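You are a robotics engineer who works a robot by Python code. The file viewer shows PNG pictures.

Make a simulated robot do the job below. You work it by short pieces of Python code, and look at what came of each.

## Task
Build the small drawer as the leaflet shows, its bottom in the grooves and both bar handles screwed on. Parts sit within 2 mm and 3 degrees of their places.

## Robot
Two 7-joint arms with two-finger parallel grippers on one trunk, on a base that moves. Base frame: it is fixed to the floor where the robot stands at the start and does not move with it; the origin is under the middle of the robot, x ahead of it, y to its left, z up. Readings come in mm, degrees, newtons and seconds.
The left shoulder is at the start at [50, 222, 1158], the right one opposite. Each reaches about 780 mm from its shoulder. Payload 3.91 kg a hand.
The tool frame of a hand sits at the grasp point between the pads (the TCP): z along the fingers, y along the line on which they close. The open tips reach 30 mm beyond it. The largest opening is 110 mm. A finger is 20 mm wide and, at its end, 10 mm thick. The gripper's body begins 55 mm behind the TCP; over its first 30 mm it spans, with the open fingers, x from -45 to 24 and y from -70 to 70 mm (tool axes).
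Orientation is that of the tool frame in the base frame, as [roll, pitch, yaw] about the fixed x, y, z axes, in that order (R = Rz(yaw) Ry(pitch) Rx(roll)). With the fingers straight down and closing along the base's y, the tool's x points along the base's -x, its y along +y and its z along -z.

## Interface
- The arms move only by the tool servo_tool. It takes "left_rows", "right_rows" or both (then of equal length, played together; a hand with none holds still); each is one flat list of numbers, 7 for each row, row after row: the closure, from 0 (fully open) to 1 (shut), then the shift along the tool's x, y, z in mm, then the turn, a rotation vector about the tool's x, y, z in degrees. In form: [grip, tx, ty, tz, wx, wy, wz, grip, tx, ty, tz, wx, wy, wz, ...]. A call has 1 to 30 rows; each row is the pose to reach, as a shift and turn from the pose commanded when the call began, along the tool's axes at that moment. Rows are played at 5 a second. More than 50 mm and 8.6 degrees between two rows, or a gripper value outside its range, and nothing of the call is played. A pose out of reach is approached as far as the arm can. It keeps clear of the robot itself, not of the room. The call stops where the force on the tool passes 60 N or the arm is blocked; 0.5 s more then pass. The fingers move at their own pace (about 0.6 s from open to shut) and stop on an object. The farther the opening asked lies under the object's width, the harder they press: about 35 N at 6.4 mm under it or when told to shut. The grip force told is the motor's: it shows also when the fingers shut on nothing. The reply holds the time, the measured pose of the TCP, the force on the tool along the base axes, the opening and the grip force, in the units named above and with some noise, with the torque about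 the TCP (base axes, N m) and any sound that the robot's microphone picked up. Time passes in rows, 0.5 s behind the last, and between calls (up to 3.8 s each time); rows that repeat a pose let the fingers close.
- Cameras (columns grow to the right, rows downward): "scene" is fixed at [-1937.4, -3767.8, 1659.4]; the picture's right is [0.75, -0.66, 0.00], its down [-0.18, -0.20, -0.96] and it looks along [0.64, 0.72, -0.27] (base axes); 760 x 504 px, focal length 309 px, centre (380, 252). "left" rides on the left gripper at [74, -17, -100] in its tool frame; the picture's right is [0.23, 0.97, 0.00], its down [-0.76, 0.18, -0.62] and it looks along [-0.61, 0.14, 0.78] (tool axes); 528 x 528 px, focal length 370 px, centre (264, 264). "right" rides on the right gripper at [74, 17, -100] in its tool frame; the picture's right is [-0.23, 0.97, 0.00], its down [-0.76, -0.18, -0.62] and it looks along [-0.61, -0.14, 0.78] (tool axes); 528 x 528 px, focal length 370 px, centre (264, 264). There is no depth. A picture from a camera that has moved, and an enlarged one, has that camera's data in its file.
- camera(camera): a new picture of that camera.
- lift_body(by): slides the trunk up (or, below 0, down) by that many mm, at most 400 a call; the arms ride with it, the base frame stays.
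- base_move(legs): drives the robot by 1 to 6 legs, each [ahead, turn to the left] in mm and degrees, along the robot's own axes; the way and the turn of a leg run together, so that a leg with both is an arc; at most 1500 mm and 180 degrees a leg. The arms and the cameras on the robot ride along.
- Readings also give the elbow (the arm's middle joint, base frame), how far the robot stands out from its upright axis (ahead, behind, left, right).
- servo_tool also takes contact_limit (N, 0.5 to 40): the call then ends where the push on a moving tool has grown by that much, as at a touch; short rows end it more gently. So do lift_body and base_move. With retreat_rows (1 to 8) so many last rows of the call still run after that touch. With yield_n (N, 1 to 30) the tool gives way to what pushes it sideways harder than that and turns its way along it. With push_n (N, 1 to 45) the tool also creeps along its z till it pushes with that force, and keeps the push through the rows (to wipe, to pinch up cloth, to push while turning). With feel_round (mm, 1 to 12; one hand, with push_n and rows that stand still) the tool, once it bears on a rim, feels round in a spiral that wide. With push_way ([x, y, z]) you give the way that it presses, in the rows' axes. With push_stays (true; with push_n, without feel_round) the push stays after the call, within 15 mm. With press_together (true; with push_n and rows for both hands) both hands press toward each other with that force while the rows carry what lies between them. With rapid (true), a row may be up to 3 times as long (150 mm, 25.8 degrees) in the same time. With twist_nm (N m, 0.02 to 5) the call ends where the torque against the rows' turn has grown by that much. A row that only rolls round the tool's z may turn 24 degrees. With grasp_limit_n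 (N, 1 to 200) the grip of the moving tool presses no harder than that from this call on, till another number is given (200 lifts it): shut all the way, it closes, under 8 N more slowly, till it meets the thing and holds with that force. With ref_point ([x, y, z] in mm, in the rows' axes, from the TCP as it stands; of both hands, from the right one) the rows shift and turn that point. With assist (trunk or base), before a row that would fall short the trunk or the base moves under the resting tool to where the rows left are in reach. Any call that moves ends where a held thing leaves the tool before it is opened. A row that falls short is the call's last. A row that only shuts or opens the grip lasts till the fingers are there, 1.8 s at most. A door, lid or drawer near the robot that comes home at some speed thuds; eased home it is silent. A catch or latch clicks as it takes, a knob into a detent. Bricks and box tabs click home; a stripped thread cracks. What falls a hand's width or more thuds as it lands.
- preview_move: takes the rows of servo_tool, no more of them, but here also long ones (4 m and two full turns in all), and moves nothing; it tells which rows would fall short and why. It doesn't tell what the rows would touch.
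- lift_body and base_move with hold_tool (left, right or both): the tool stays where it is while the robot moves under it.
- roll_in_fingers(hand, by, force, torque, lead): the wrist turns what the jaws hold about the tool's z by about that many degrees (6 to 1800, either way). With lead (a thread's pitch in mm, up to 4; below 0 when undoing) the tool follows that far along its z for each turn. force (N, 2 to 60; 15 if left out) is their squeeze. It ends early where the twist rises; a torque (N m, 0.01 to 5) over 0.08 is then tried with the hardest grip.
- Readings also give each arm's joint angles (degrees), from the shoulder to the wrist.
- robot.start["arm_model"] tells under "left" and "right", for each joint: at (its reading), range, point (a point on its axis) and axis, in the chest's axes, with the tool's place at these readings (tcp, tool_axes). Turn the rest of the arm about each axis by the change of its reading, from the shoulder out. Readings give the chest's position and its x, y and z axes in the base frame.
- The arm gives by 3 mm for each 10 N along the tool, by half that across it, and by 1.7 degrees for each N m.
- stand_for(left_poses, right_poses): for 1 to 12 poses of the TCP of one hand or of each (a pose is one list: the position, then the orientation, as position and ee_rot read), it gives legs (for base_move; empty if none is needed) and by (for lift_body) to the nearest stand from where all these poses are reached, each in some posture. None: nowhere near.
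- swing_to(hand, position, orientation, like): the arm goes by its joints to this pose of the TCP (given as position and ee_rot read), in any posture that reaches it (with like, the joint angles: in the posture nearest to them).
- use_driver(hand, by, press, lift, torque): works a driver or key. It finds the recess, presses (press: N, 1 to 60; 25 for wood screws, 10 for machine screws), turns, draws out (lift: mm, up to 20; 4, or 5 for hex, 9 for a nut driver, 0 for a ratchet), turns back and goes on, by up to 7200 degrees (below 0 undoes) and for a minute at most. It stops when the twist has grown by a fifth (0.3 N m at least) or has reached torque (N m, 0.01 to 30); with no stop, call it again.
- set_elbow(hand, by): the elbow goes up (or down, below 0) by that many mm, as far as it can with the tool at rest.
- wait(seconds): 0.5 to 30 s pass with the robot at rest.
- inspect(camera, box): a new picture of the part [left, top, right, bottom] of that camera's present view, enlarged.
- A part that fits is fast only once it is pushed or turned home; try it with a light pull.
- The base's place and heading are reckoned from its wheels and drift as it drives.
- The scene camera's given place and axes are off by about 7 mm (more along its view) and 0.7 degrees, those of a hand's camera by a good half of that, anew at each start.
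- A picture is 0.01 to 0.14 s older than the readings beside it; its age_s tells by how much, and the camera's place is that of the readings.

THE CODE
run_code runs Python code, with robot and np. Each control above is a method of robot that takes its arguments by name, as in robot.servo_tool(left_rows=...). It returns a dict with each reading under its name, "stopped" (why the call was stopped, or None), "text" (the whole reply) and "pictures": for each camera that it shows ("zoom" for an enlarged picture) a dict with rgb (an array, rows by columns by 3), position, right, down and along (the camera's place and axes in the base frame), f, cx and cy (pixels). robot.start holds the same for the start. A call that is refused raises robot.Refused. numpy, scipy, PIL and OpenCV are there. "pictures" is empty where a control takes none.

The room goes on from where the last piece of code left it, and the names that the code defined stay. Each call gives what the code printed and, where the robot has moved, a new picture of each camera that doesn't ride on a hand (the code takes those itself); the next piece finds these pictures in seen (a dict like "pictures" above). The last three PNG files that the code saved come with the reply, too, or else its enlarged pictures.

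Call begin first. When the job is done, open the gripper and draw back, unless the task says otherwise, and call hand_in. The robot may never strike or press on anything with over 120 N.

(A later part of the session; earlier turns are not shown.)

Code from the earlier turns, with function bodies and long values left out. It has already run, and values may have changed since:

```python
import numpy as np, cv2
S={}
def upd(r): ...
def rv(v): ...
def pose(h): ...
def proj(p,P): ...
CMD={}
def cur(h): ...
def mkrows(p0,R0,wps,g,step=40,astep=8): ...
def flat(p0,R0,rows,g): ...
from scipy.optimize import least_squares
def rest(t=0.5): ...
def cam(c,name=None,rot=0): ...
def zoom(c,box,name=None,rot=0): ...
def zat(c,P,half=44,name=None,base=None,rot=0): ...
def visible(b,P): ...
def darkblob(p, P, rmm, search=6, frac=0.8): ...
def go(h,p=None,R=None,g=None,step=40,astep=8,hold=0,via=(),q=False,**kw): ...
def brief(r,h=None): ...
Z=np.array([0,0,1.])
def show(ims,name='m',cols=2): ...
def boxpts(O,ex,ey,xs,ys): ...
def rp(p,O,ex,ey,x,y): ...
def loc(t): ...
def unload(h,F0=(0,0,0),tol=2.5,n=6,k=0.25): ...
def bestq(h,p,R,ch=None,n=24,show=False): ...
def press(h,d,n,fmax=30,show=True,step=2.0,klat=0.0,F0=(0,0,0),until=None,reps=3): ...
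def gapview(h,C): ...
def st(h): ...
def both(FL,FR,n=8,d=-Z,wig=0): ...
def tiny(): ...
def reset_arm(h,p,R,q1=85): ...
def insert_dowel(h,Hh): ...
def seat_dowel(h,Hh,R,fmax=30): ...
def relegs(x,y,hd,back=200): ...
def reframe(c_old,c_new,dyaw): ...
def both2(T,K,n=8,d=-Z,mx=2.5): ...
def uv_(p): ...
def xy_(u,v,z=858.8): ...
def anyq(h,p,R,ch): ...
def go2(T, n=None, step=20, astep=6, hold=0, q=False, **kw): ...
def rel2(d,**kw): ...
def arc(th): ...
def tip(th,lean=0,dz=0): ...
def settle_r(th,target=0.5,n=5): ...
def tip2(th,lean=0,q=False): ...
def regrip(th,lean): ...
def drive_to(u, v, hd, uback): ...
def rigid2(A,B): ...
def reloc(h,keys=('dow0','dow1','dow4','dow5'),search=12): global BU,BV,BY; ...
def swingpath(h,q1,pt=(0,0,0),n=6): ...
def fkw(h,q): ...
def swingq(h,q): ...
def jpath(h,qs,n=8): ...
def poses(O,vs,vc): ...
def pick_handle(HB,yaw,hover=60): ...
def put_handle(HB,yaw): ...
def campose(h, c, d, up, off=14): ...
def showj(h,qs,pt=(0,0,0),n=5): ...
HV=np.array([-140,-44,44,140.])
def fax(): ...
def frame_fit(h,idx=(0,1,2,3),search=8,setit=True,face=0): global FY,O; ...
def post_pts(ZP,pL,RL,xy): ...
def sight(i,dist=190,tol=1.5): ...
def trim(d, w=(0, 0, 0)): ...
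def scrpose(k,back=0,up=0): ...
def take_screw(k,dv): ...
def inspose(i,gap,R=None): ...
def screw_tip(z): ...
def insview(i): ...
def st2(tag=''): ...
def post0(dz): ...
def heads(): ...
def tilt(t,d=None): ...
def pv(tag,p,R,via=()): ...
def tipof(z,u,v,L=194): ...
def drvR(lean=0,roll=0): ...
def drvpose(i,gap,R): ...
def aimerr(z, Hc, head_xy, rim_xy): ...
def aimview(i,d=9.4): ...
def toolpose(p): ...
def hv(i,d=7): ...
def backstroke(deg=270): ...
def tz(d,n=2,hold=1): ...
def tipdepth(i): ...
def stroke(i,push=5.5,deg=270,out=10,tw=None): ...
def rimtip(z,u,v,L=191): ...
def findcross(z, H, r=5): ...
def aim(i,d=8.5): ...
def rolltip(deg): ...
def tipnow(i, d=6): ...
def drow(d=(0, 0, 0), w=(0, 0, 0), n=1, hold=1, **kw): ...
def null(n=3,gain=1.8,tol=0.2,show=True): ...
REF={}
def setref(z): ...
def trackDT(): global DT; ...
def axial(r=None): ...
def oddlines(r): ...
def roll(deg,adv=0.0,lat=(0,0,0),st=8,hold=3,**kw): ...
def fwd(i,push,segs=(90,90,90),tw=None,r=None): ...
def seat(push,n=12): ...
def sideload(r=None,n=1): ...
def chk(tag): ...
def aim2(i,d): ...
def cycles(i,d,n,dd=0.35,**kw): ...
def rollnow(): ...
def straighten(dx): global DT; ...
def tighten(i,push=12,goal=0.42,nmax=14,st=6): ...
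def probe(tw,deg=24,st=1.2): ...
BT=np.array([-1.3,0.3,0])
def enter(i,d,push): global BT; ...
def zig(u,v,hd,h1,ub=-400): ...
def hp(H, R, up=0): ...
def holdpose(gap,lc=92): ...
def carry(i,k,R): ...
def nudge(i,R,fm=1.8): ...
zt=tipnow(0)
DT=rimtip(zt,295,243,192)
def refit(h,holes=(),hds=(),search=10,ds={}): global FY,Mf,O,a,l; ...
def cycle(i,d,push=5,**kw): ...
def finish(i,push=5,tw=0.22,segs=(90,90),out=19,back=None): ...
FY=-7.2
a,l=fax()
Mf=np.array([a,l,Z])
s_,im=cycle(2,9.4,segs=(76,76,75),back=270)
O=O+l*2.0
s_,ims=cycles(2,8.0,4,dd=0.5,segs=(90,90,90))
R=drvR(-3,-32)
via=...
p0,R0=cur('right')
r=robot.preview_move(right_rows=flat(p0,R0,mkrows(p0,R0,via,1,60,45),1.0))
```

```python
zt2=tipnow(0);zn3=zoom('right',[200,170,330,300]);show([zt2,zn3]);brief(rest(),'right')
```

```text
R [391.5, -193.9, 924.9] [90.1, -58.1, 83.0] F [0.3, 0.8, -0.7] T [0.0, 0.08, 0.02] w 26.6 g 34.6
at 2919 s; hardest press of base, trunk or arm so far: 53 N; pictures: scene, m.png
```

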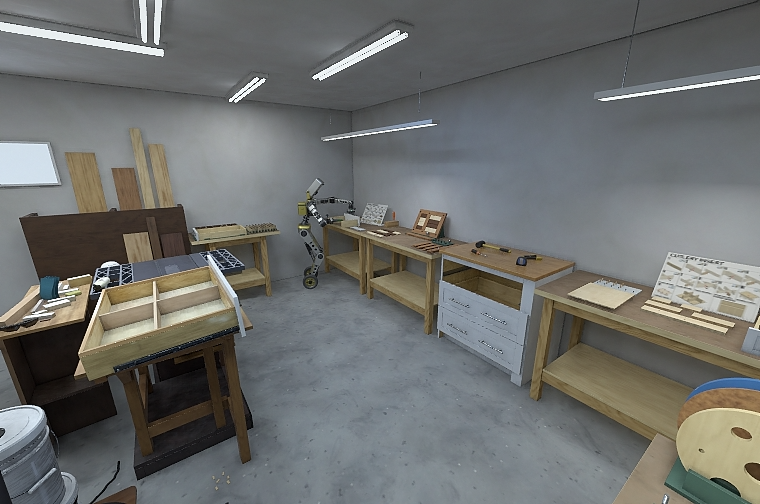

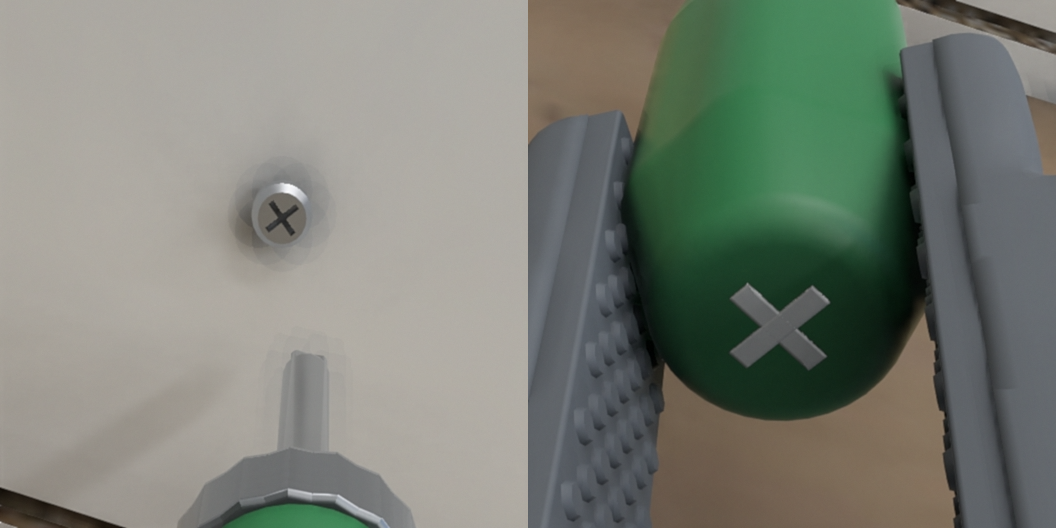

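```python
DTd=rimtip(zt2,307,355,192);print(DTd)
REF2={'im':np.asarray(zt2['rgb']).astype(np.float32)[425:520,150:440].copy(),'DT':DTd.copy()}
def trackDT():
    global DT
    z=tipnow(0);im=np.asarray(z['rgb']).astype(np.float32);best=None
    f=lambda x:cv2.GaussianBlur(x[...,1]-x[...,0],(0,0),1.0)
    for R_,(u0,v0) in ((REF,(130,355)),(REF2,(150,425))):
        res=cv2.matchTemplate(f(im),f(R_['im']),cv2.TM_CCOEFF_NORMED);_,mx,_,lc=cv2.minMaxLoc(res);du,dv=lc[0]-u0,lc[1]-v0
        k=(DT[2]-22)/(88-22)/10.9;d=R_['DT']+np.array([(-dv*0.97-du*0.23)*k/0.93,(du*0.97-dv*0.23)*k,0])
        sc=mx-abs(dv)*0.001
        if best is None or sc>best[0]: best=(sc,du,dv,d)
    DT=best[3].copy();return best[:3]
def enter(i,d,push):
    global BT
    m=trackDT()
    if m[0]<0.9: print('NO AIM track',m,DT);return None
    if DT[0]<-6:
        e,im,q_,th=aim(i,d)
        if q_<0.6: print('NO AIM');return None
        drow(-e[1]*l-e[2]*Z-pose('right')[1][:,0]*2,n=3,hold=2)
    e,im,q_,th=aim2(i,d)
    if q_<0.58 or np.hypot(e[1],e[2])>8: print('NO AIM',DT);return None
    R=pose('right')[1]
    drow(R@BT-e[1]*l-e[2]*Z+a*(-e[0]-3),n=3)
    r=seat(5);F,t_=sideload(r,1);print('   entry side',(R.T@F).round(2),'tip a %.1f'%tipdepth(i)[0])
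    if np.linalg.norm(F)>2.5: print('SIDE');return None
    if DT[0]>-6: BT=BT+0.3*(R.T@F)*[1,1,0]
    null(3,gain=1.0,tol=0.4,show=False)
    if DT[0]<-6:
        seat(6);straighten(DT[0]-2.5);m=trackDT();print('\nstraightened',DT.round(1),m)
        if abs(DT[0])>5: print('SIDE not straight');return None
        r=seat(5)
    if push>5.5: r=seat(push);null(2,gain=1.0,tol=0.4,show=False)
    return rest()
print(trackDT(),DT)
r=enter(2,8,5);show([hv(2,6),tipnow(0)])
```

```text
[-13.95   0.2  192.  ]
(0.9991775751113892, 0, 0) [-13.95   0.2  192.  ]
cross 0.74 at -0.5 -0.2 turn 35; tip - head [-10.5   -7.74 -12.96]
cross 0.77 at 0.0 -0.1 turn 35; tip - head [-9.34 -1.76 -1.98]
   entry side [ 0.01  0.91 -0.  ] tip a 0.9
[ 0.9  0.5 -0. ] 6.3; [ 1.9  0.4 -0. ] 6.3; [ 3.5  0.7 -0. ] 5.8; [ 3.8  0.7 -0. ] 7.6; [4.1 0.6 0. ] 6.9; [3.8 0.8 0. ] 7.1; [ 3.9  0.6 -0. ] 6.9; [3.6 0.5 0. ] 5.3;      side [-0.02  0.42  1.3 ] twist -0.03
     side [-0.01  0.05  1.02] twist -0.00
     side [-0.   -0.21  0.51] twist 0.02
     side [-0.    0.26  0.27] twist 0.02

straightened [ -2.4   0.2 192. ] (0.9720106158256531, -5, 9)
at 2949 s; hardest press of base, trunk or arm so far: 53 N; pictures: scene, m.png
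```

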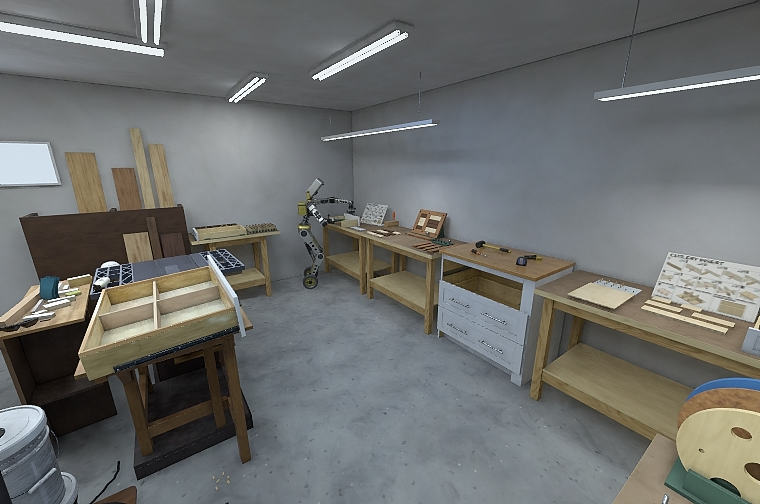

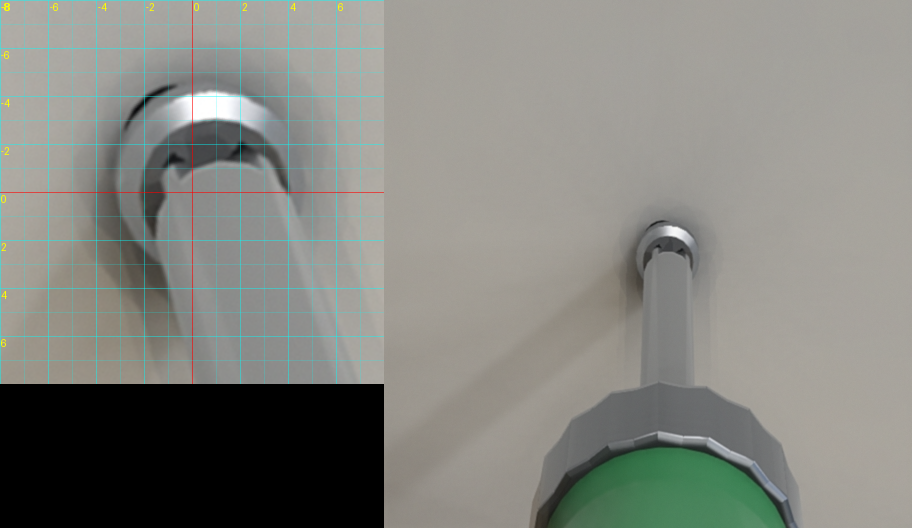

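```python
def finish(i,push=5,tw=0.22,segs=(90,90),out=19,back=None):
    def ck(tag):
        d0=DT.copy();m=trackDT()
        if np.linalg.norm(DT-d0)>4: print('>> droop at',tag,d0.round(1),DT.round(1),m);return True
        if 'seg' in tag: DT[:]=d0
    r=seat(push)
    for k,sg in enumerate(segs):
        r=fwd(i,push,(sg,),tw,r)
        if r['stopped'] or r['odd']: return 'stop'
        if ck('seg%d'%k): return 'droop'
    null(1,gain=1.0,show=False)
    r=tz(-out,4)
    if oddlines(r): print('>>',oddlines(r));return 'stop'
    ck('out')
    bk=back or sum(segs)
    for k in range(3):
        n=int(np.ceil(bk/3/7.6));rows=[]
        for j in list(range(1,n+1))+[n]: rows+=[1.0,0,0,0,0,0,-bk/3*j/n]
        r=upd(robot.servo_tool(right_rows=rows,ref_point=[float(x) for x in DT]));CMD.pop('right',None)
        if oddlines(r): print('>>',oddlines(r));return 'stop'
        ck('back%d'%k)
    drow(-pose('right')[1][:,0]*1.5,n=1,hold=1)
s_=finish(2,segs=(90,90,90));ims=[]
if not s_: s_,ims=cycles(2,7.0,3,dd=0.5,segs=(90,90,90))
print(s_,BT,DT,S['left_force'],S['left_torque']);show(ims+[hv(2,6)],cols=5)
```

```text
roll   90 q7  -37 tcp a -190.4 F [-5.6  1.3  0. ] T [ 0.01 -0.05  0.24] L [ 4.4  0.1 -2.1] [-0.03 -0.16  0.34] 
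roll   90 q7   40 tcp a -190.1 F [-5.4  0.1 -0.2] T [-0.02 -0.17  0.09] L [ 6.1 -0.5 -2.2] [ 0.03 -0.19  0.34] 
roll   90 q7  102 tcp a -191.6 F [-4.6  0.  -0.9] T [0.01 0.02 0.01] L [ 5.4  0.1 -1.4] [ 0.06 -0.13  0.25] 
0 1 cross 0.71 at -0.8 1.0 turn 35; tip - head [-8.83 -4.17  1.32] | -190.5 -191.9 -190.1 | twist 0.03 0. -0.02 
1 1 cross 0.63 at -0.9 0.6 turn 35; tip - head [-9.01 -3.41 -0.28] | -190.8 -190.4 -190.6 | twist 0.01 -0.04 0. 
2 2 cross 0.77 at -0.6 0.0 turn 35; tip - head [-10.69  -4.65  -2.79] | -190.8 -191.8 -189.7 | twist -0.03 -0.01 -0. 
None [-1.71 -0.1   0.  ] [ -4.05  -0.67 192.  ] [1.4, 0.1, -2.5] [0.03, 0.02, 0.01]
at 3073 s; hardest press of base, trunk or arm so far: 53 N; pictures: scene, m.png
```

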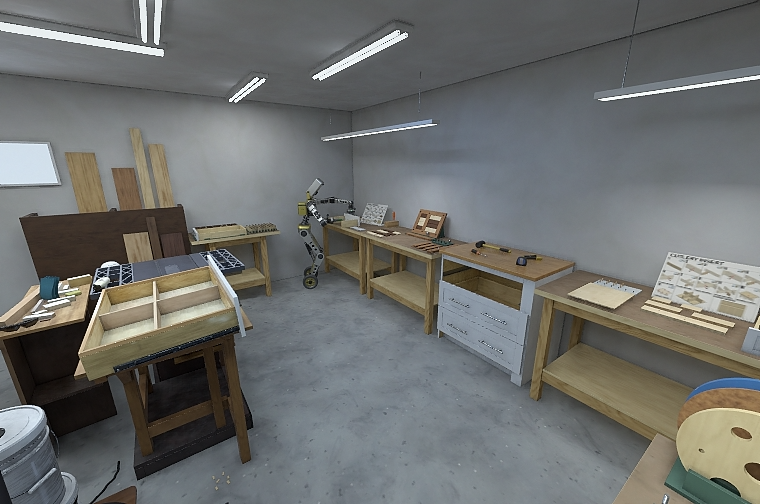

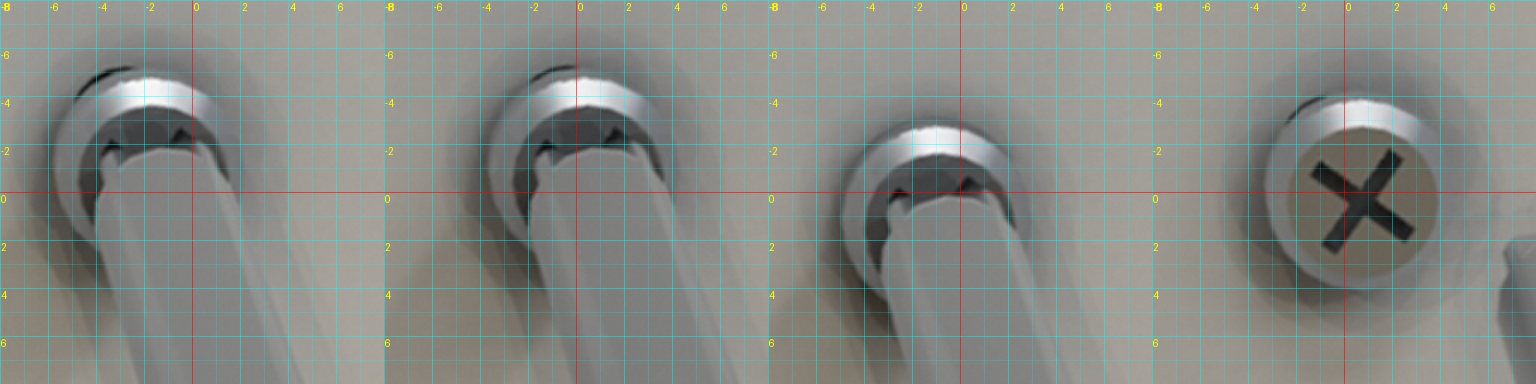

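```python
R=drvR(-3,-32)
go('right',drvpose(3,27,R)-R[:,0]*2,R,via=[(drvpose(2,27,drvR(0,-32)),drvR(0,-32))],q=True,step=15,hold=1)
rest();zt=tipnow(0);e,im,q_,th=aim(3,9.4);show([zt,im,cam('right')],cols=3);print(S['right_joint angles'],S['right_elbow'])
```

```text
cross 0.73 at -0.7 0.5 turn 0; tip - head [-17.19  -2.87  -2.8 ]
[31.7, 25.3, -95.4, 125.5, -58.5, -73.3, -129.0] [92.7, -357.2, 913.5]
at 3076 s; hardest press of base, trunk or arm so far: 53 N; pictures: scene, m.png
```

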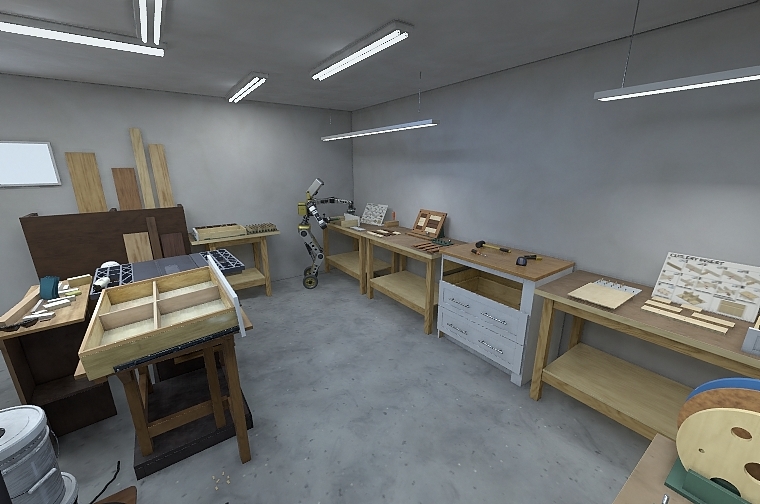

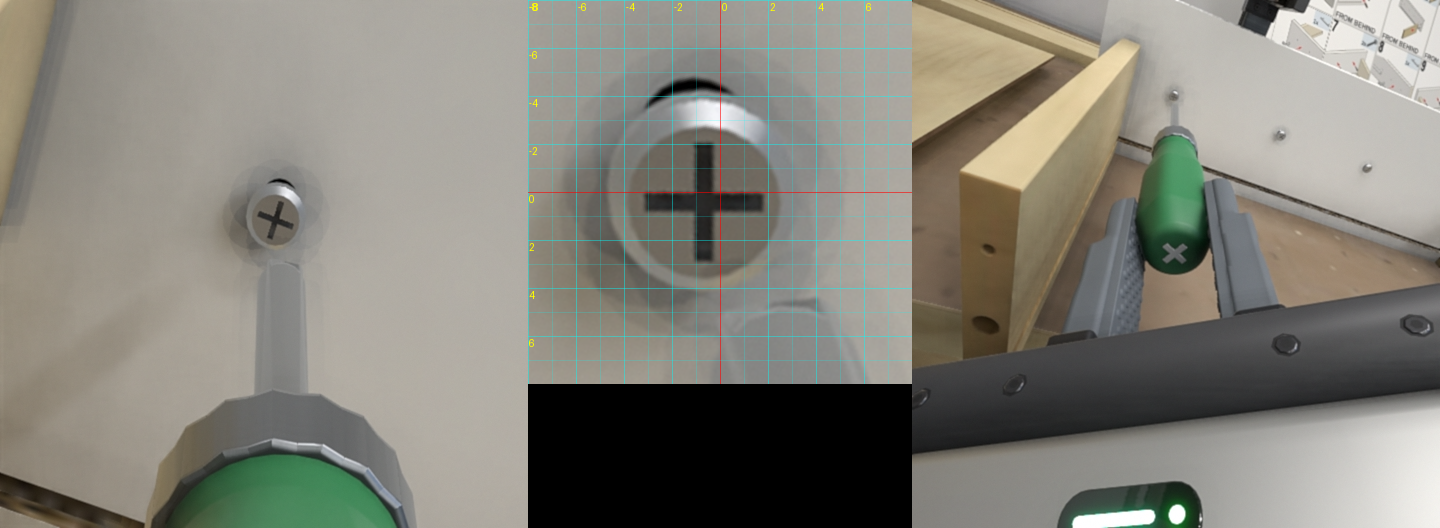

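```python
DT=rimtip(zt,282,265,192);setref(zt);print(DT);BT=np.array([-1.2,0,0])
rolltip(55)
s_,im=cycle(3,9.4,segs=(63,62),back=180);ims=[im];print(s_,S['right_joint angles'])
if not s_:
    s_,im2=cycles(3,9.0,4,dd=0.35,segs=(90,90));ims+=im2
print(s_,BT,DT);show(ims+[hv(3,7)],cols=4)
```

```text
[ -2.65  -0.36 192.  ]
cross 0.57 at -0.4 1.9 turn 0; tip - head [-18.38  -1.58  -0.59]
cross 0.61 at -0.5 1.3 turn 0; tip - head [-17.03   0.04  -3.17]
cross 0.62 at 0.7 0.7 turn 0; tip - head [-17.04   0.77  -5.41]
   entry side [ 0.35 -0.3  -0.  ] tip a -4.0
roll   63 q7  -21 tcp a -194.5 F [-4.3  0.7 -0.4] T [-0.01  0.01  0.04] L [ 3.9  1.  -1.1] [-0.03 -0.11 -0.14] 
roll   62 q7   37 tcp a -193.3 F [-4.7 -0.8  0.2] T [ 0.03 -0.09  0.  ] L [ 4.4  0.8 -1.9] [-0.04 -0.18 -0.25] 
None [40.7, 23.6, -102.4, 124.8, -54.5, -79.4, -124.3]
0 1 cross 0.63 at 1.8 -0.5 turn 35; tip - head [-12.8   -1.     0.47] | -193.5 -192.8 | twist -0.01 0.01 
1 1 cross 0.68 at -0.5 -0.9 turn 35; tip - head [-9.31 -3.79 -0.92] | -193.0 -193.1 | twist -0.01 0.04 
2 2 cross 0.72 at -1.0 0.6 turn 35; tip - head [-9.85 -4.16 -2.16] | -193.2 -192.4 | twist 0.01 -0.02 
3 1 cross 0.68 at -0.6 -0.4 turn 35; tip - head [-9.52 -3.21 -1.43] | -191.4 -190.9 | twist -0.01 -0.02 
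None [-1.15 -0.32  0.  ] [ -3.2   -0.24 192.  ]
at 3218 s; hardest press of base, trunk or arm so far: 53 N; pictures: scene, m.png
```

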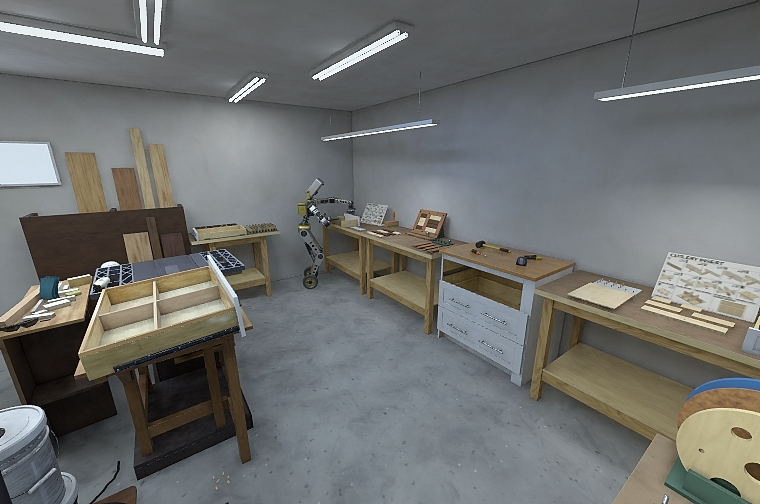

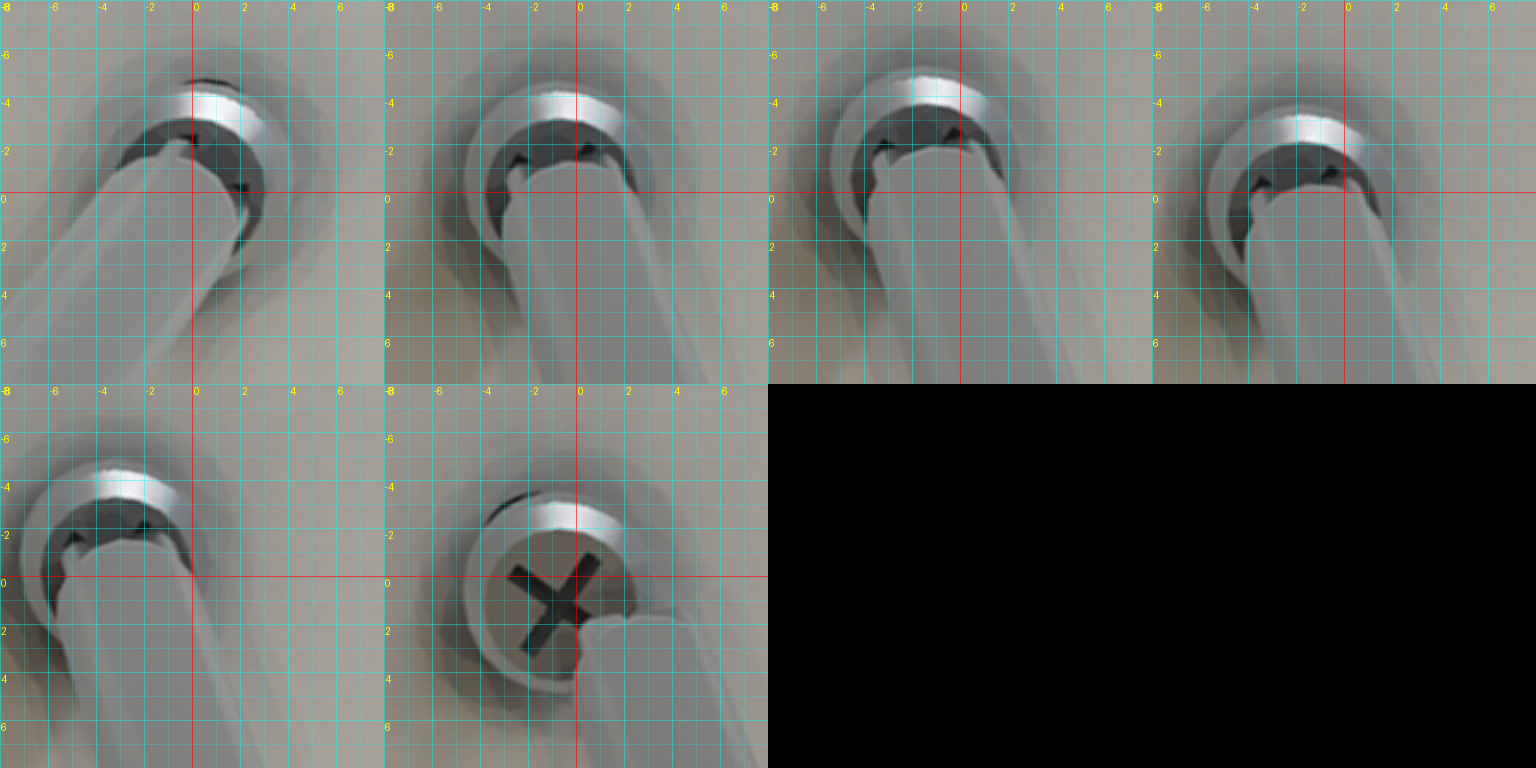

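```python
s_,ims=cycles(3,7.5,8,dd=0.35,segs=(90,90))
print(s_,BT,DT,S['left_force'],S['left_torque']); show(ims[-3:]+[hv(3,5)],cols=4)
```

```text
0 2 cross 0.72 at 0.6 -0.3 turn 35; tip - head [-9.26 -4.19 -1.96] | -190.2 -191.7 | twist 0.01 -0.04 
1 2 cross 0.72 at -0.1 0.4 turn 35; tip - head [-10.7   -4.44  -1.95] | -191.9 -190.0 | twist -0.03 0.02 
2 1 cross 0.69 at 0.3 0.2 turn 35; tip - head [-9.22 -3.84 -1.11] | -191.2 -190.2 | twist -0.02 -0. 
3 1 cross 0.66 at 1.4 0.6 turn 35; tip - head [-10.49  -2.93  -0.74] | -189.4 -189.4 | twist -0.02 0.01 
4 1 cross 0.66 at -0.6 1.3 turn 35; tip - head [-9.29 -3.43 -0.82] | -190.2 -190.6 | twist -0. 0.02 
5 1 cross 0.66 at 0.2 -1.9 turn 35; tip - head [-9.82 -2.65 -0.76] | -190.1 -188.5 | twist 0.02 0. 
6 1 cross 0.62 at -0.6 0.7 turn 35; tip - head [-10.66  -3.43   0.49] | -189.9 -189.8 | twist 0.01 0.01 
7 2 cross 0.72 at 0.7 -0.3 turn 35; tip - head [-9.42 -5.14 -2.04] | -188.9 -189.4 | twist -0.01 0.02 ['>> droop at back0 [ -4.5  -1.2 192. ] [  4.5  -1.9 192. ] (0.8693376412391662, -13, -26)']
cross 0.72 at 0.7 -0.3 turn 35; tip - head [-9.42 -5.14 -2.04]
   entry side [-0.32  0.23 -0.  ] tip a 2.3
roll   90 q7  -44 tcp a -188.9 F [-4.5  0.  -0.9] T [-0.01  0.01  0.13] L [ 5.1  0.2 -0.6] [ 0.01 -0.07 -0.1 ] 
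roll   90 q7   36 tcp a -189.4 F [-4.6  1.1 -0.7] T [ 0.02 -0.1   0.08] L [ 4.8  1.5 -0.4] [-0.   -0.06 -0.1 ] 
>> droop at back0 [ -4.5  -1.2 192. ] [  4.5  -1.9 192. ] (0.8693376412391662, -13, -26)

None [-1.1  -0.04  0.  ] [  4.41  -0.49 192.  ] [1.6, -0.3, -1.1] [-0.02, -0.06, 0.05]
at 3447 s; hardest press of base, trunk or arm so far: 53 N; pictures: scene, m.png
```

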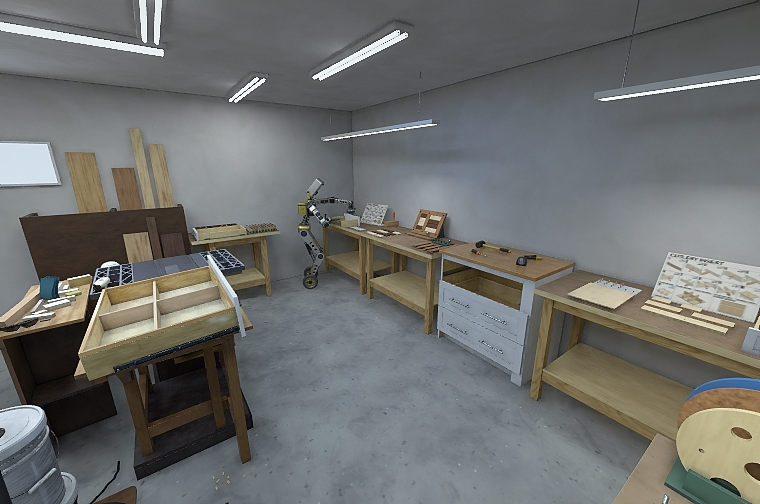

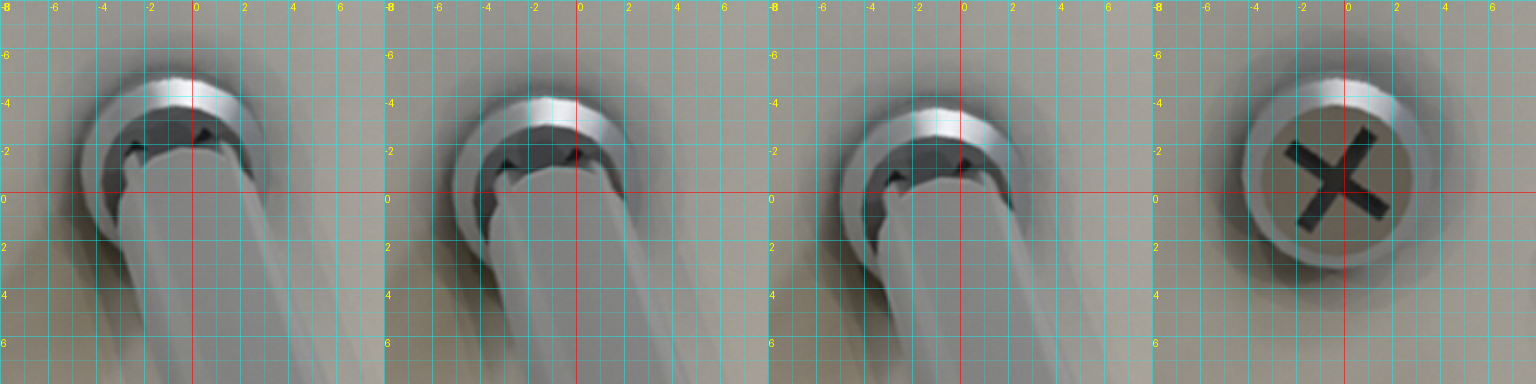

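```python
zt=tipnow(0);e,im,q_,th=aim(3,4.5);show([zt,im])
```

```text
cross 0.71 at -0.3 -0.4 turn 35; tip - head [-10.64 -11.33  -0.25]
at 3447 s; hardest press of base, trunk or arm so far: 53 N; pictures: scene, m.png
```

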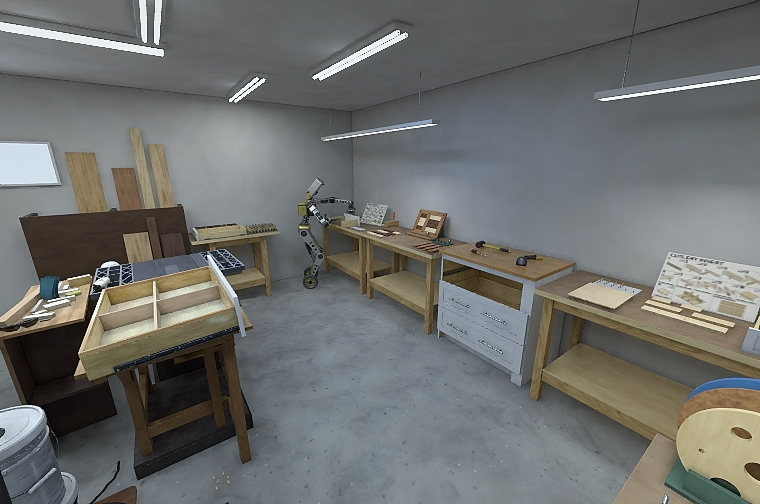

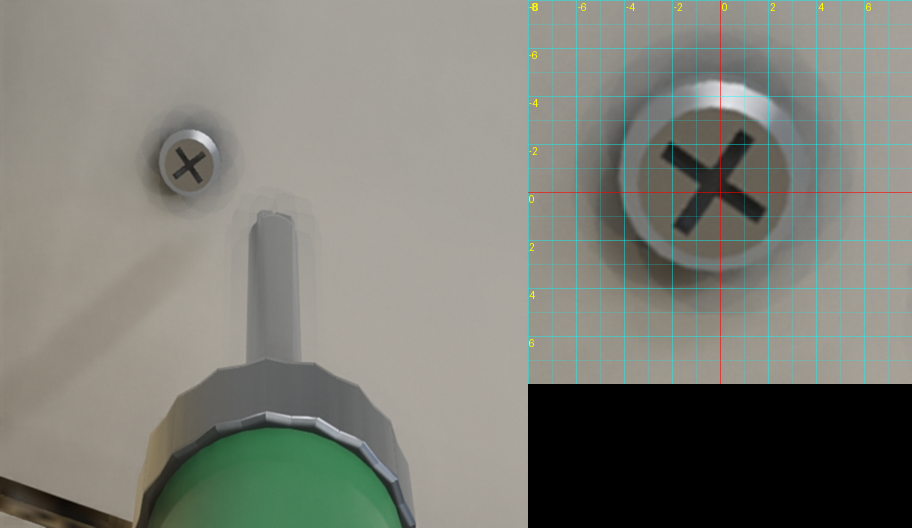

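```python
DT=rimtip(zt,274,215,192);setref(zt);print(DT)
drow(l*9.5-Z*1.5,n=3,hold=2)
s_,ims=cycles(3,4.5,6,dd=0.35,segs=(90,90))
print(s_,BT,DT,S['left_force'],S['left_torque']);show(ims[-3:]+[hv(3,3)],cols=4)
```

```text
[  3.23   0.05 192.  ]
0 1 cross 0.72 at -1.5 0.0 turn 35; tip - head [-11.38  -3.55  -2.05] | -189.0 -188.1 | twist 0.01 -0.02 
1 1 cross 0.67 at 0.1 0.8 turn 35; tip - head [-7.79 -3.71 -1.45] | -187.0 -186.5 | twist -0.06 -0. 
2 2 cross 0.72 at -0.2 0.3 turn 35; tip - head [-8.23 -5.05 -1.93] | -187.3 -185.4 | twist -0.02 0.01 
3 1 cross 0.71 at -1.9 0.1 turn 35; tip - head [-10.12  -4.54  -1.1 ] | -187.4 -186.5 | twist -0.01 0.01 
4 1 cross 0.73 at 1.0 -1.1 turn 35; tip - head [-8.17 -3.63 -2.58] | -186.5 -186.7 | twist -0.01 0.01 ["roll   90 q7   17 tcp a -186.7 F [-2.   0.6 -0.8] T [0.01 0.08 0.09] L [1.  0.5 0.4] [ 0.04 -0.02 -0.01] ['stopped in row 11 (right hand): the torque grew by the amount asked; the commanded pose is now the measured one']"]
   entry side [-0.01 -0.83 -0.01] tip a 4.6
roll   90 q7  -43 tcp a -186.5 F [-4.5  2.1 -0.9] T [-0.01  0.04  0.2 ] L [ 4.6  0.6 -0.7] [ 0.03 -0.08 -0.04] 
roll   90 q7   17 tcp a -186.7 F [-2.   0.6 -0.8] T [0.01 0.08 0.09] L [1.  0.5 0.4] [ 0.04 -0.02 -0.01] ['stopped in row 11 (right hand): the torque grew by the amount asked; the commanded pose is now the measured one']

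stop [-1.92 -0.04  0.  ] [  2.49  -0.12 192.  ] [1.1, 0.4, 0.4] [0.04, -0.03, -0.01]
at 3582 s; hardest press of base, trunk or arm so far: 53 N; pictures: scene, m.png
```

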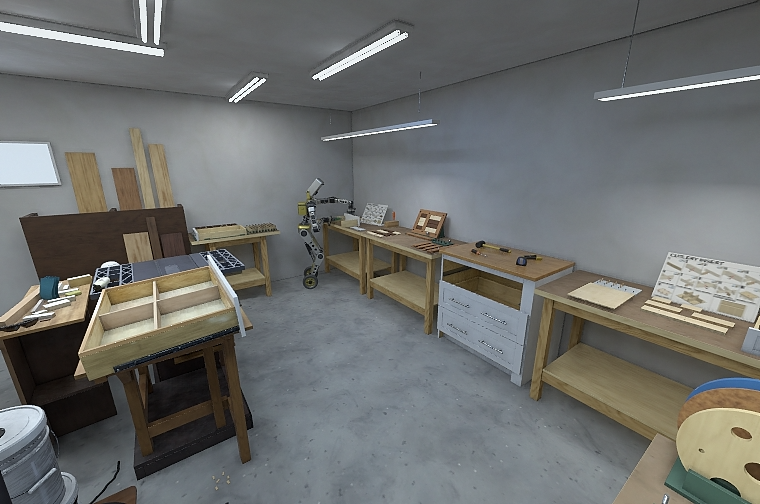

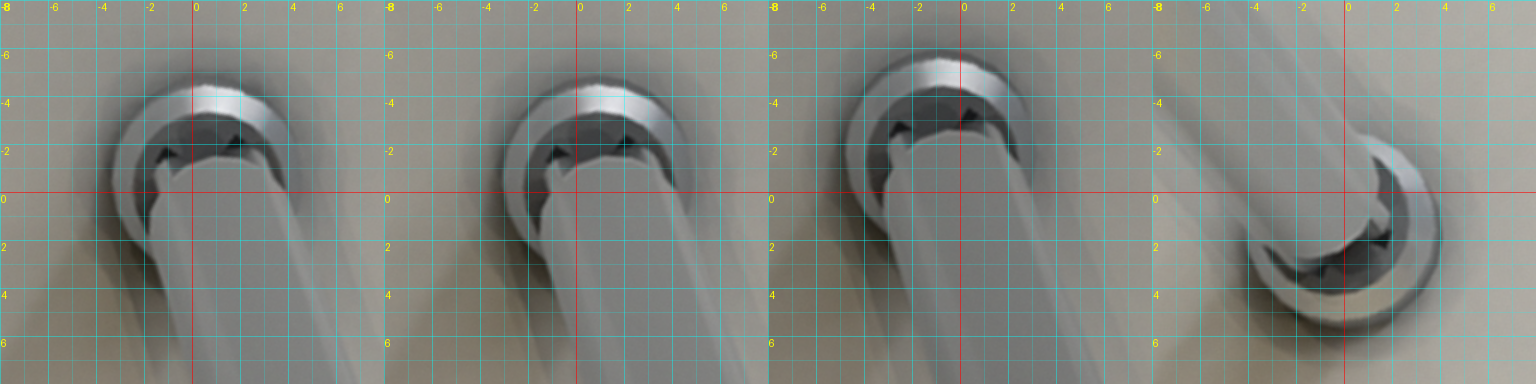

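```python
print(rollnow())
r=seat(6);null(2,gain=1.0,tol=0.4);r=seat(12);null(2,gain=1.0,tol=0.4);print(S['left_force'],S['left_torque'],tipdepth(3));ims=[hv(3,-3)]
r=probe(0.38,deg=54,st=3);show(ims+[hv(3,-3)])
```

```text
127.24041454896077
     side [-0.01  0.01  0.64] twist 0.01
     side [-0.01  0.2   0.43] twist 0.03
     side [ 0.01 -0.23  0.02] twist -0.03
[10.0, -2.9, -1.2] [-0.08, -0.18, -0.3] [8.5  2.81 2.83]
roll   54 q7   61 tcp a -182.1 F [-0.3  0.1 -1.7] T [0.01 0.02 0.04] L [ 1.  -0.1  0.8] [ 0.05  0.02 -0.06] ['stopped in row 17 (right hand): the torque grew by the amount asked; the commanded pose is now the measured one']
   turned 46.5 stopped in row 17 (right hand): the torque grew by the amount asked; the commanded pose is now the measured one
at 3599 s; hardest press of base, trunk or arm so far: 53 N; pictures: scene, m.png
```

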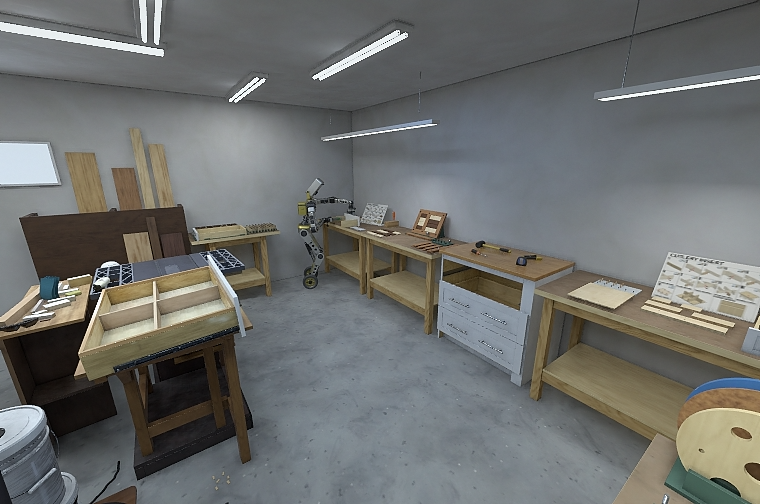

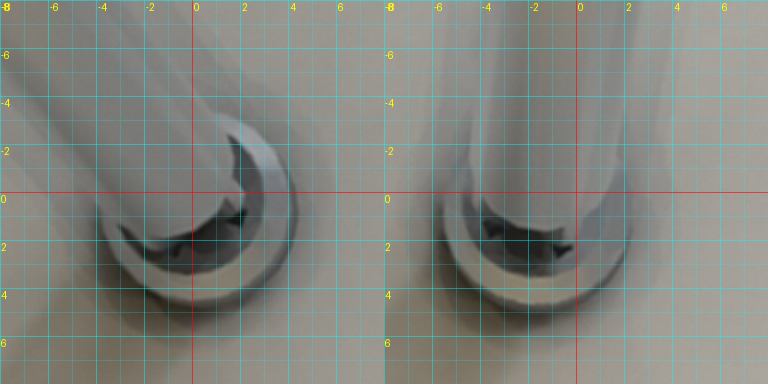

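```python
r=tz(-24,5);print(oddlines(r));rl=rollnow()%360;backstroke(rl+32)
print(trackDT(),DT)
R=drvR(0,-32)
go('right',drvpose(2,20,R)-R[:,0]*3,R,q=True,step=15,hold=1)
refit('right',(),(1,2,3),ds={2:5.7})
zt=tipnow(0);e,im,q_,th=aim(2,5.7);show([zt,im]);print(S['left_force'],S['left_torque'])
```

```text
[]
(0.9956889958381653, 0, 3) [  2.49  -0.12 192.  ]
frame [1, 2, 3] [ 597.99 -261.87  924.89   -9.26] sd [0.77 0.25 0.2  0.44] uv [ 207.1 -236.7]
cross 0.76 at 0.3 0.5 turn 35; tip - head [-19.24  -3.14  -1.8 ]
[0.5, -0.2, -1.1] [-0.03, 0.0, -0.09]
at 3610 s; hardest press of base, trunk or arm so far: 53 N; pictures: scene, m.png
```

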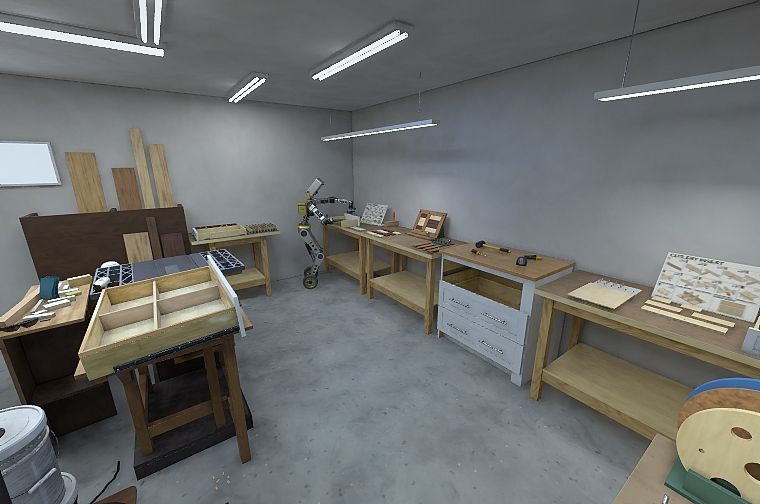

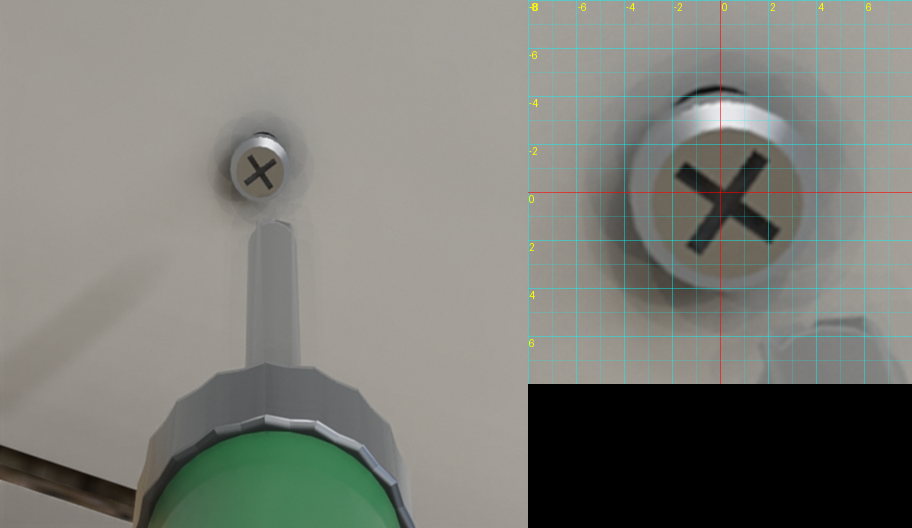

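```python
import inspect as _i
p=cam('right',name='r0'); p2=cam('left',name='l0')
print(brief(rest()))
```

```text
L [660.0, -175.8, 950.4] [179.7, -0.2, -97.6] F [0.4, 0.5, -0.2] T [-0.01, 0.01, -0.08] w 10.7 g 35.7
R [389.1, -194.7, 921.2] [90.1, -58.1, 82.4] F [-0.1, -0.1, -1.0] T [0.0, 0.09, 0.03] w 26.5 g 35.0
None
at 3610 s; hardest press of base, trunk or arm so far: 53 N; pictures: scene, r0.png, l0.png
```

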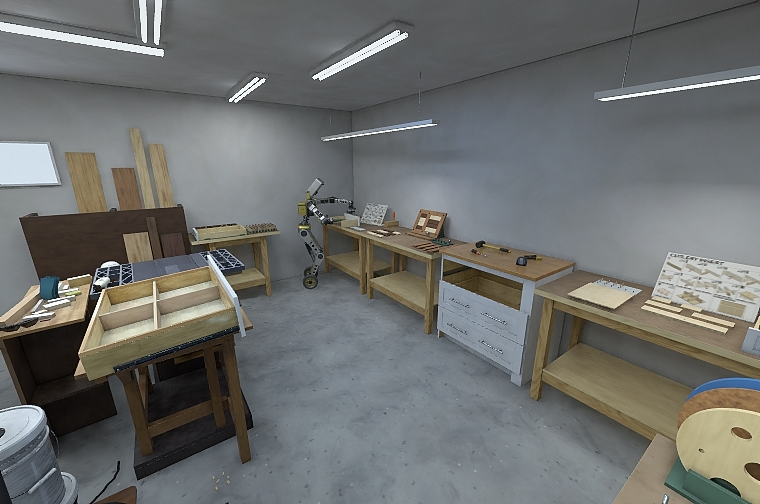

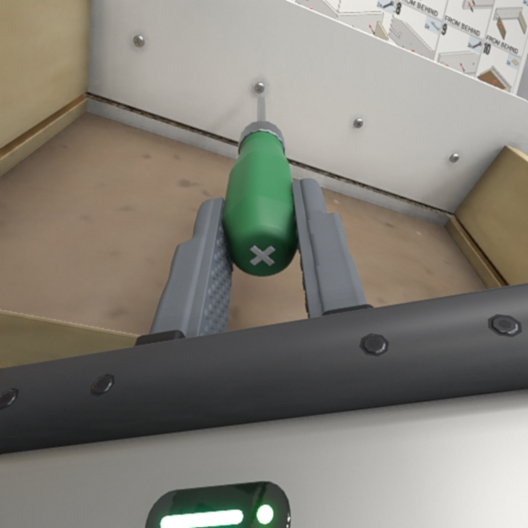

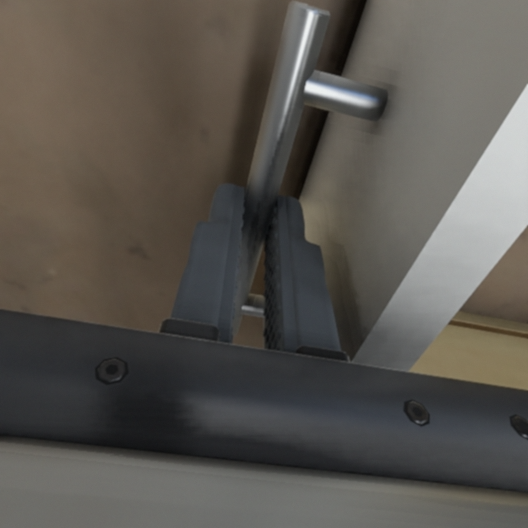

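```python
DT=rimtip(zt,273,223,192);setref(zt);print(DT)
s_,ims=cycles(2,5.7,3,dd=0.5,segs=(90,90,90))
show(ims,'m')
```

```text
[  2.36  -0.29 192.  ]
0 1 cross 0.76 at 0.3 0.5 turn 35; tip - head [-19.14  -3.05  -1.95] | -189.1 -190.4 -187.4 | twist -0.04 -0.03 -0.02 
1 2 cross 0.73 at -0.5 -0.3 turn 35; tip - head [-9.34 -3.72 -0.88] | -189.7 -187.8 -187.6 | twist 0. -0.03 -0.01 
2 2 cross 0.72 at 0.4 1.9 turn 35; tip - head [-10.7   -2.96  -0.6 ] | -188.0 -187.6 -187.8 | twist -0.01 0.02 -0.02
at 3714 s; hardest press of base, trunk or arm so far: 53 N; pictures: scene, m.png
```

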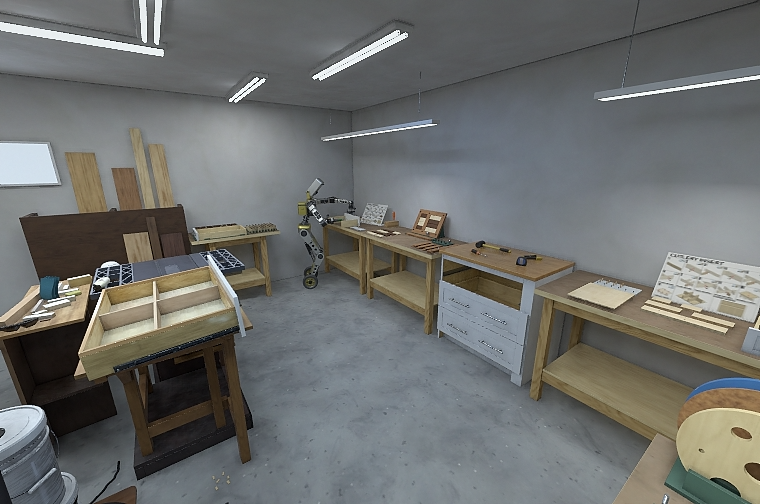

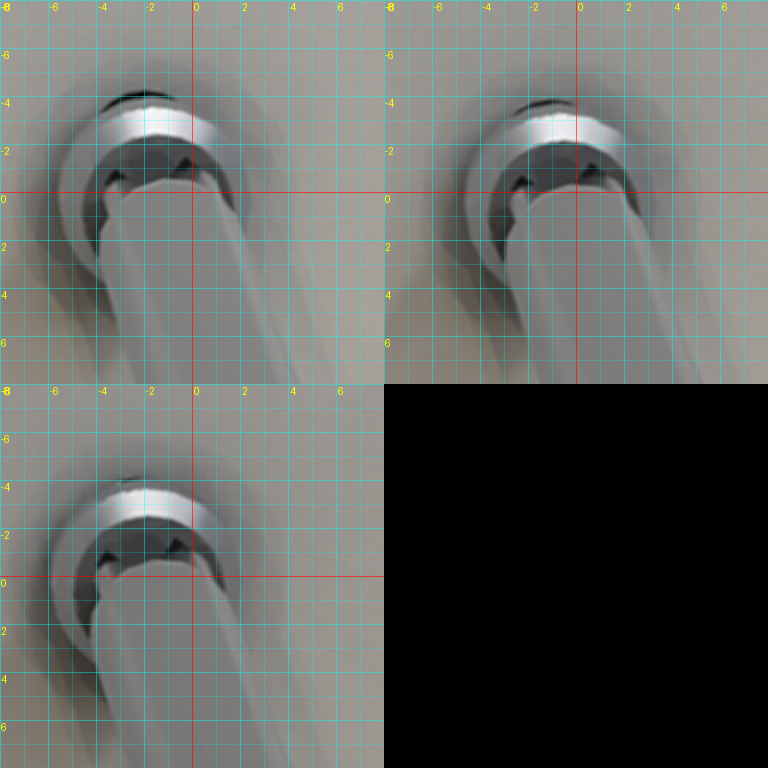

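```python
s_,ims=cycles(2,4.2,4,dd=0.5,segs=(90,90,90))
show(ims,'m');print(s_)
```

```text
0 2 cross 0.75 at 1.0 1.0 turn 35; tip - head [-9.07 -4.52 -1.43] | -187.8 -188.3 -186.7 | twist -0.03 0. -0.04 
1 1 cross 0.69 at -1.2 0.5 turn 35; tip - head [-8.67 -3.76  1.04] | -186.9 -186.5 -187.0 | twist 0.01 -0.04 -0. ["roll   90 q7   95 tcp a -187.0 F [-0.4 -0.4 -2. ] T [-0.    0.02 -0.01] L [1.  2.5 0.2] [-0.02 -0.06 -0.1 ] ['stopped in row 12 (right hand): the torque grew by the amount asked; the commanded pose is now the measured one']"]
   entry side [-0.04  0.27 -0.  ] tip a 4.1
roll   90 q7  -38 tcp a -186.9 F [-4.4  0.3 -0.3] T [0.01 0.08 0.19] L [ 3.4  0.1 -0.9] [ 0.   -0.09 -0.05] 
roll   90 q7   40 tcp a -186.5 F [-6.2  0.7  1.2] T [-0.04 -0.18  0.07] L [ 4.9 -0.5 -1.2] [-0.02 -0.08 -0.08] 
roll   90 q7   95 tcp a -187.0 F [-0.4 -0.4 -2. ] T [-0.    0.02 -0.01] L [1.  2.5 0.2] [-0.02 -0.06 -0.1 ] ['stopped in row 12 (right hand): the torque grew by the amount asked; the commanded pose is now the measured one']

stop
at 3775 s; hardest press of base, trunk or arm so far: 53 N; pictures: scene, m.png
```

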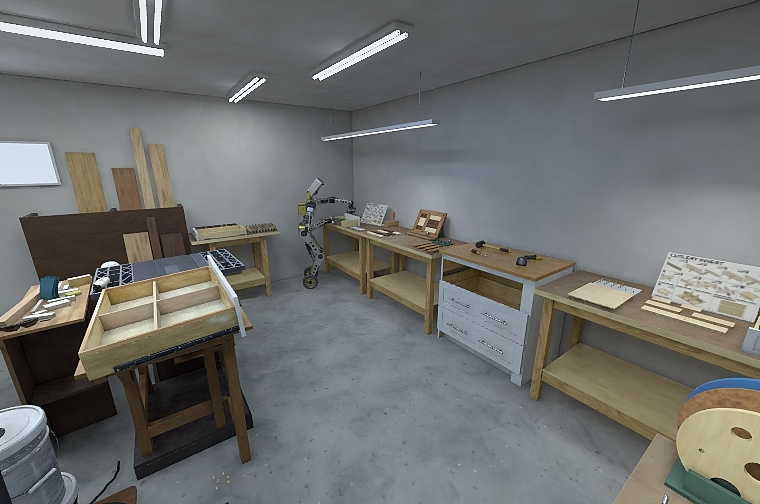

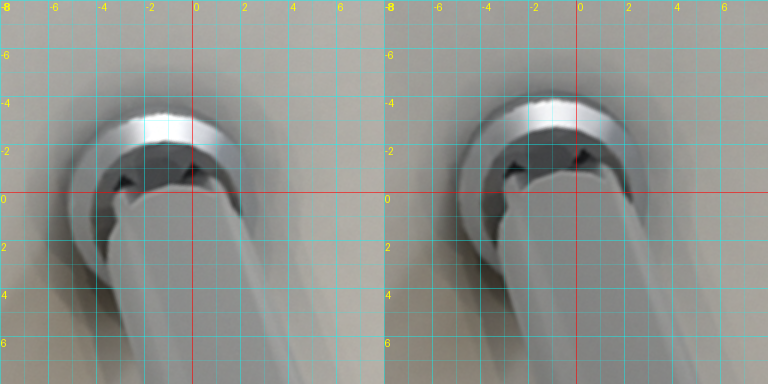

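```python
seat(6);null();seat(12);null();r=probe(0.38,deg=54,st=3)
print(r['text'][-600:])
show([hv(2,2.7)],'m')
```

```text
side [ 0.   -0.09  0.63] twist 0.03
     side [ 0.   -0.07  0.07] twist 0.01
     side [-0.    0.03  0.06] twist 0.01
roll   54 q7  111 tcp a -181.4 F [-1.7  0.  -0.5] T [-0.01  0.05  0.  ] L [ 0.8  0.2 -0.7] [0.11 0.05 0.04] ['stopped in row 7 (right hand): the torque grew by the amount asked; the commanded pose is now the measured one']
   turned 17.4 stopped in row 7 (right hand): the torque grew by the amount asked; the commanded pose is now the measured one
angles: [-11.3, 13.3, -37.2, 123.9, -43.7, -24.0, 111.2]
right_elbow: [-42.6, -217.5, 861.1]
right joints allow a turn about the tool's z of: [0.0, -360.0]
trunk travel left (down, up): [-394.0, 89.0]
robot x, y, heading: [90.9, 29.2, -30.2]
stands out: [664.0, 293.0, 328.0, 344.0]
chest position: [92.4, 25.7, 1151.5]
chest axes: [[0.8639, -0.5036, 0.0], [0.5036, 0.8639, -0.0001], [0.0001, 0.0, 1.0]]
hardest press of base, trunk or arm so far: 53 N
stops so far: 5, the hardest at 62 N
stopped in row 7 (right hand): the torque grew by the amount asked; the commanded pose is now the measured one
at 3786 s; hardest press of base, trunk or arm so far: 53 N; pictures: scene, m.png
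```

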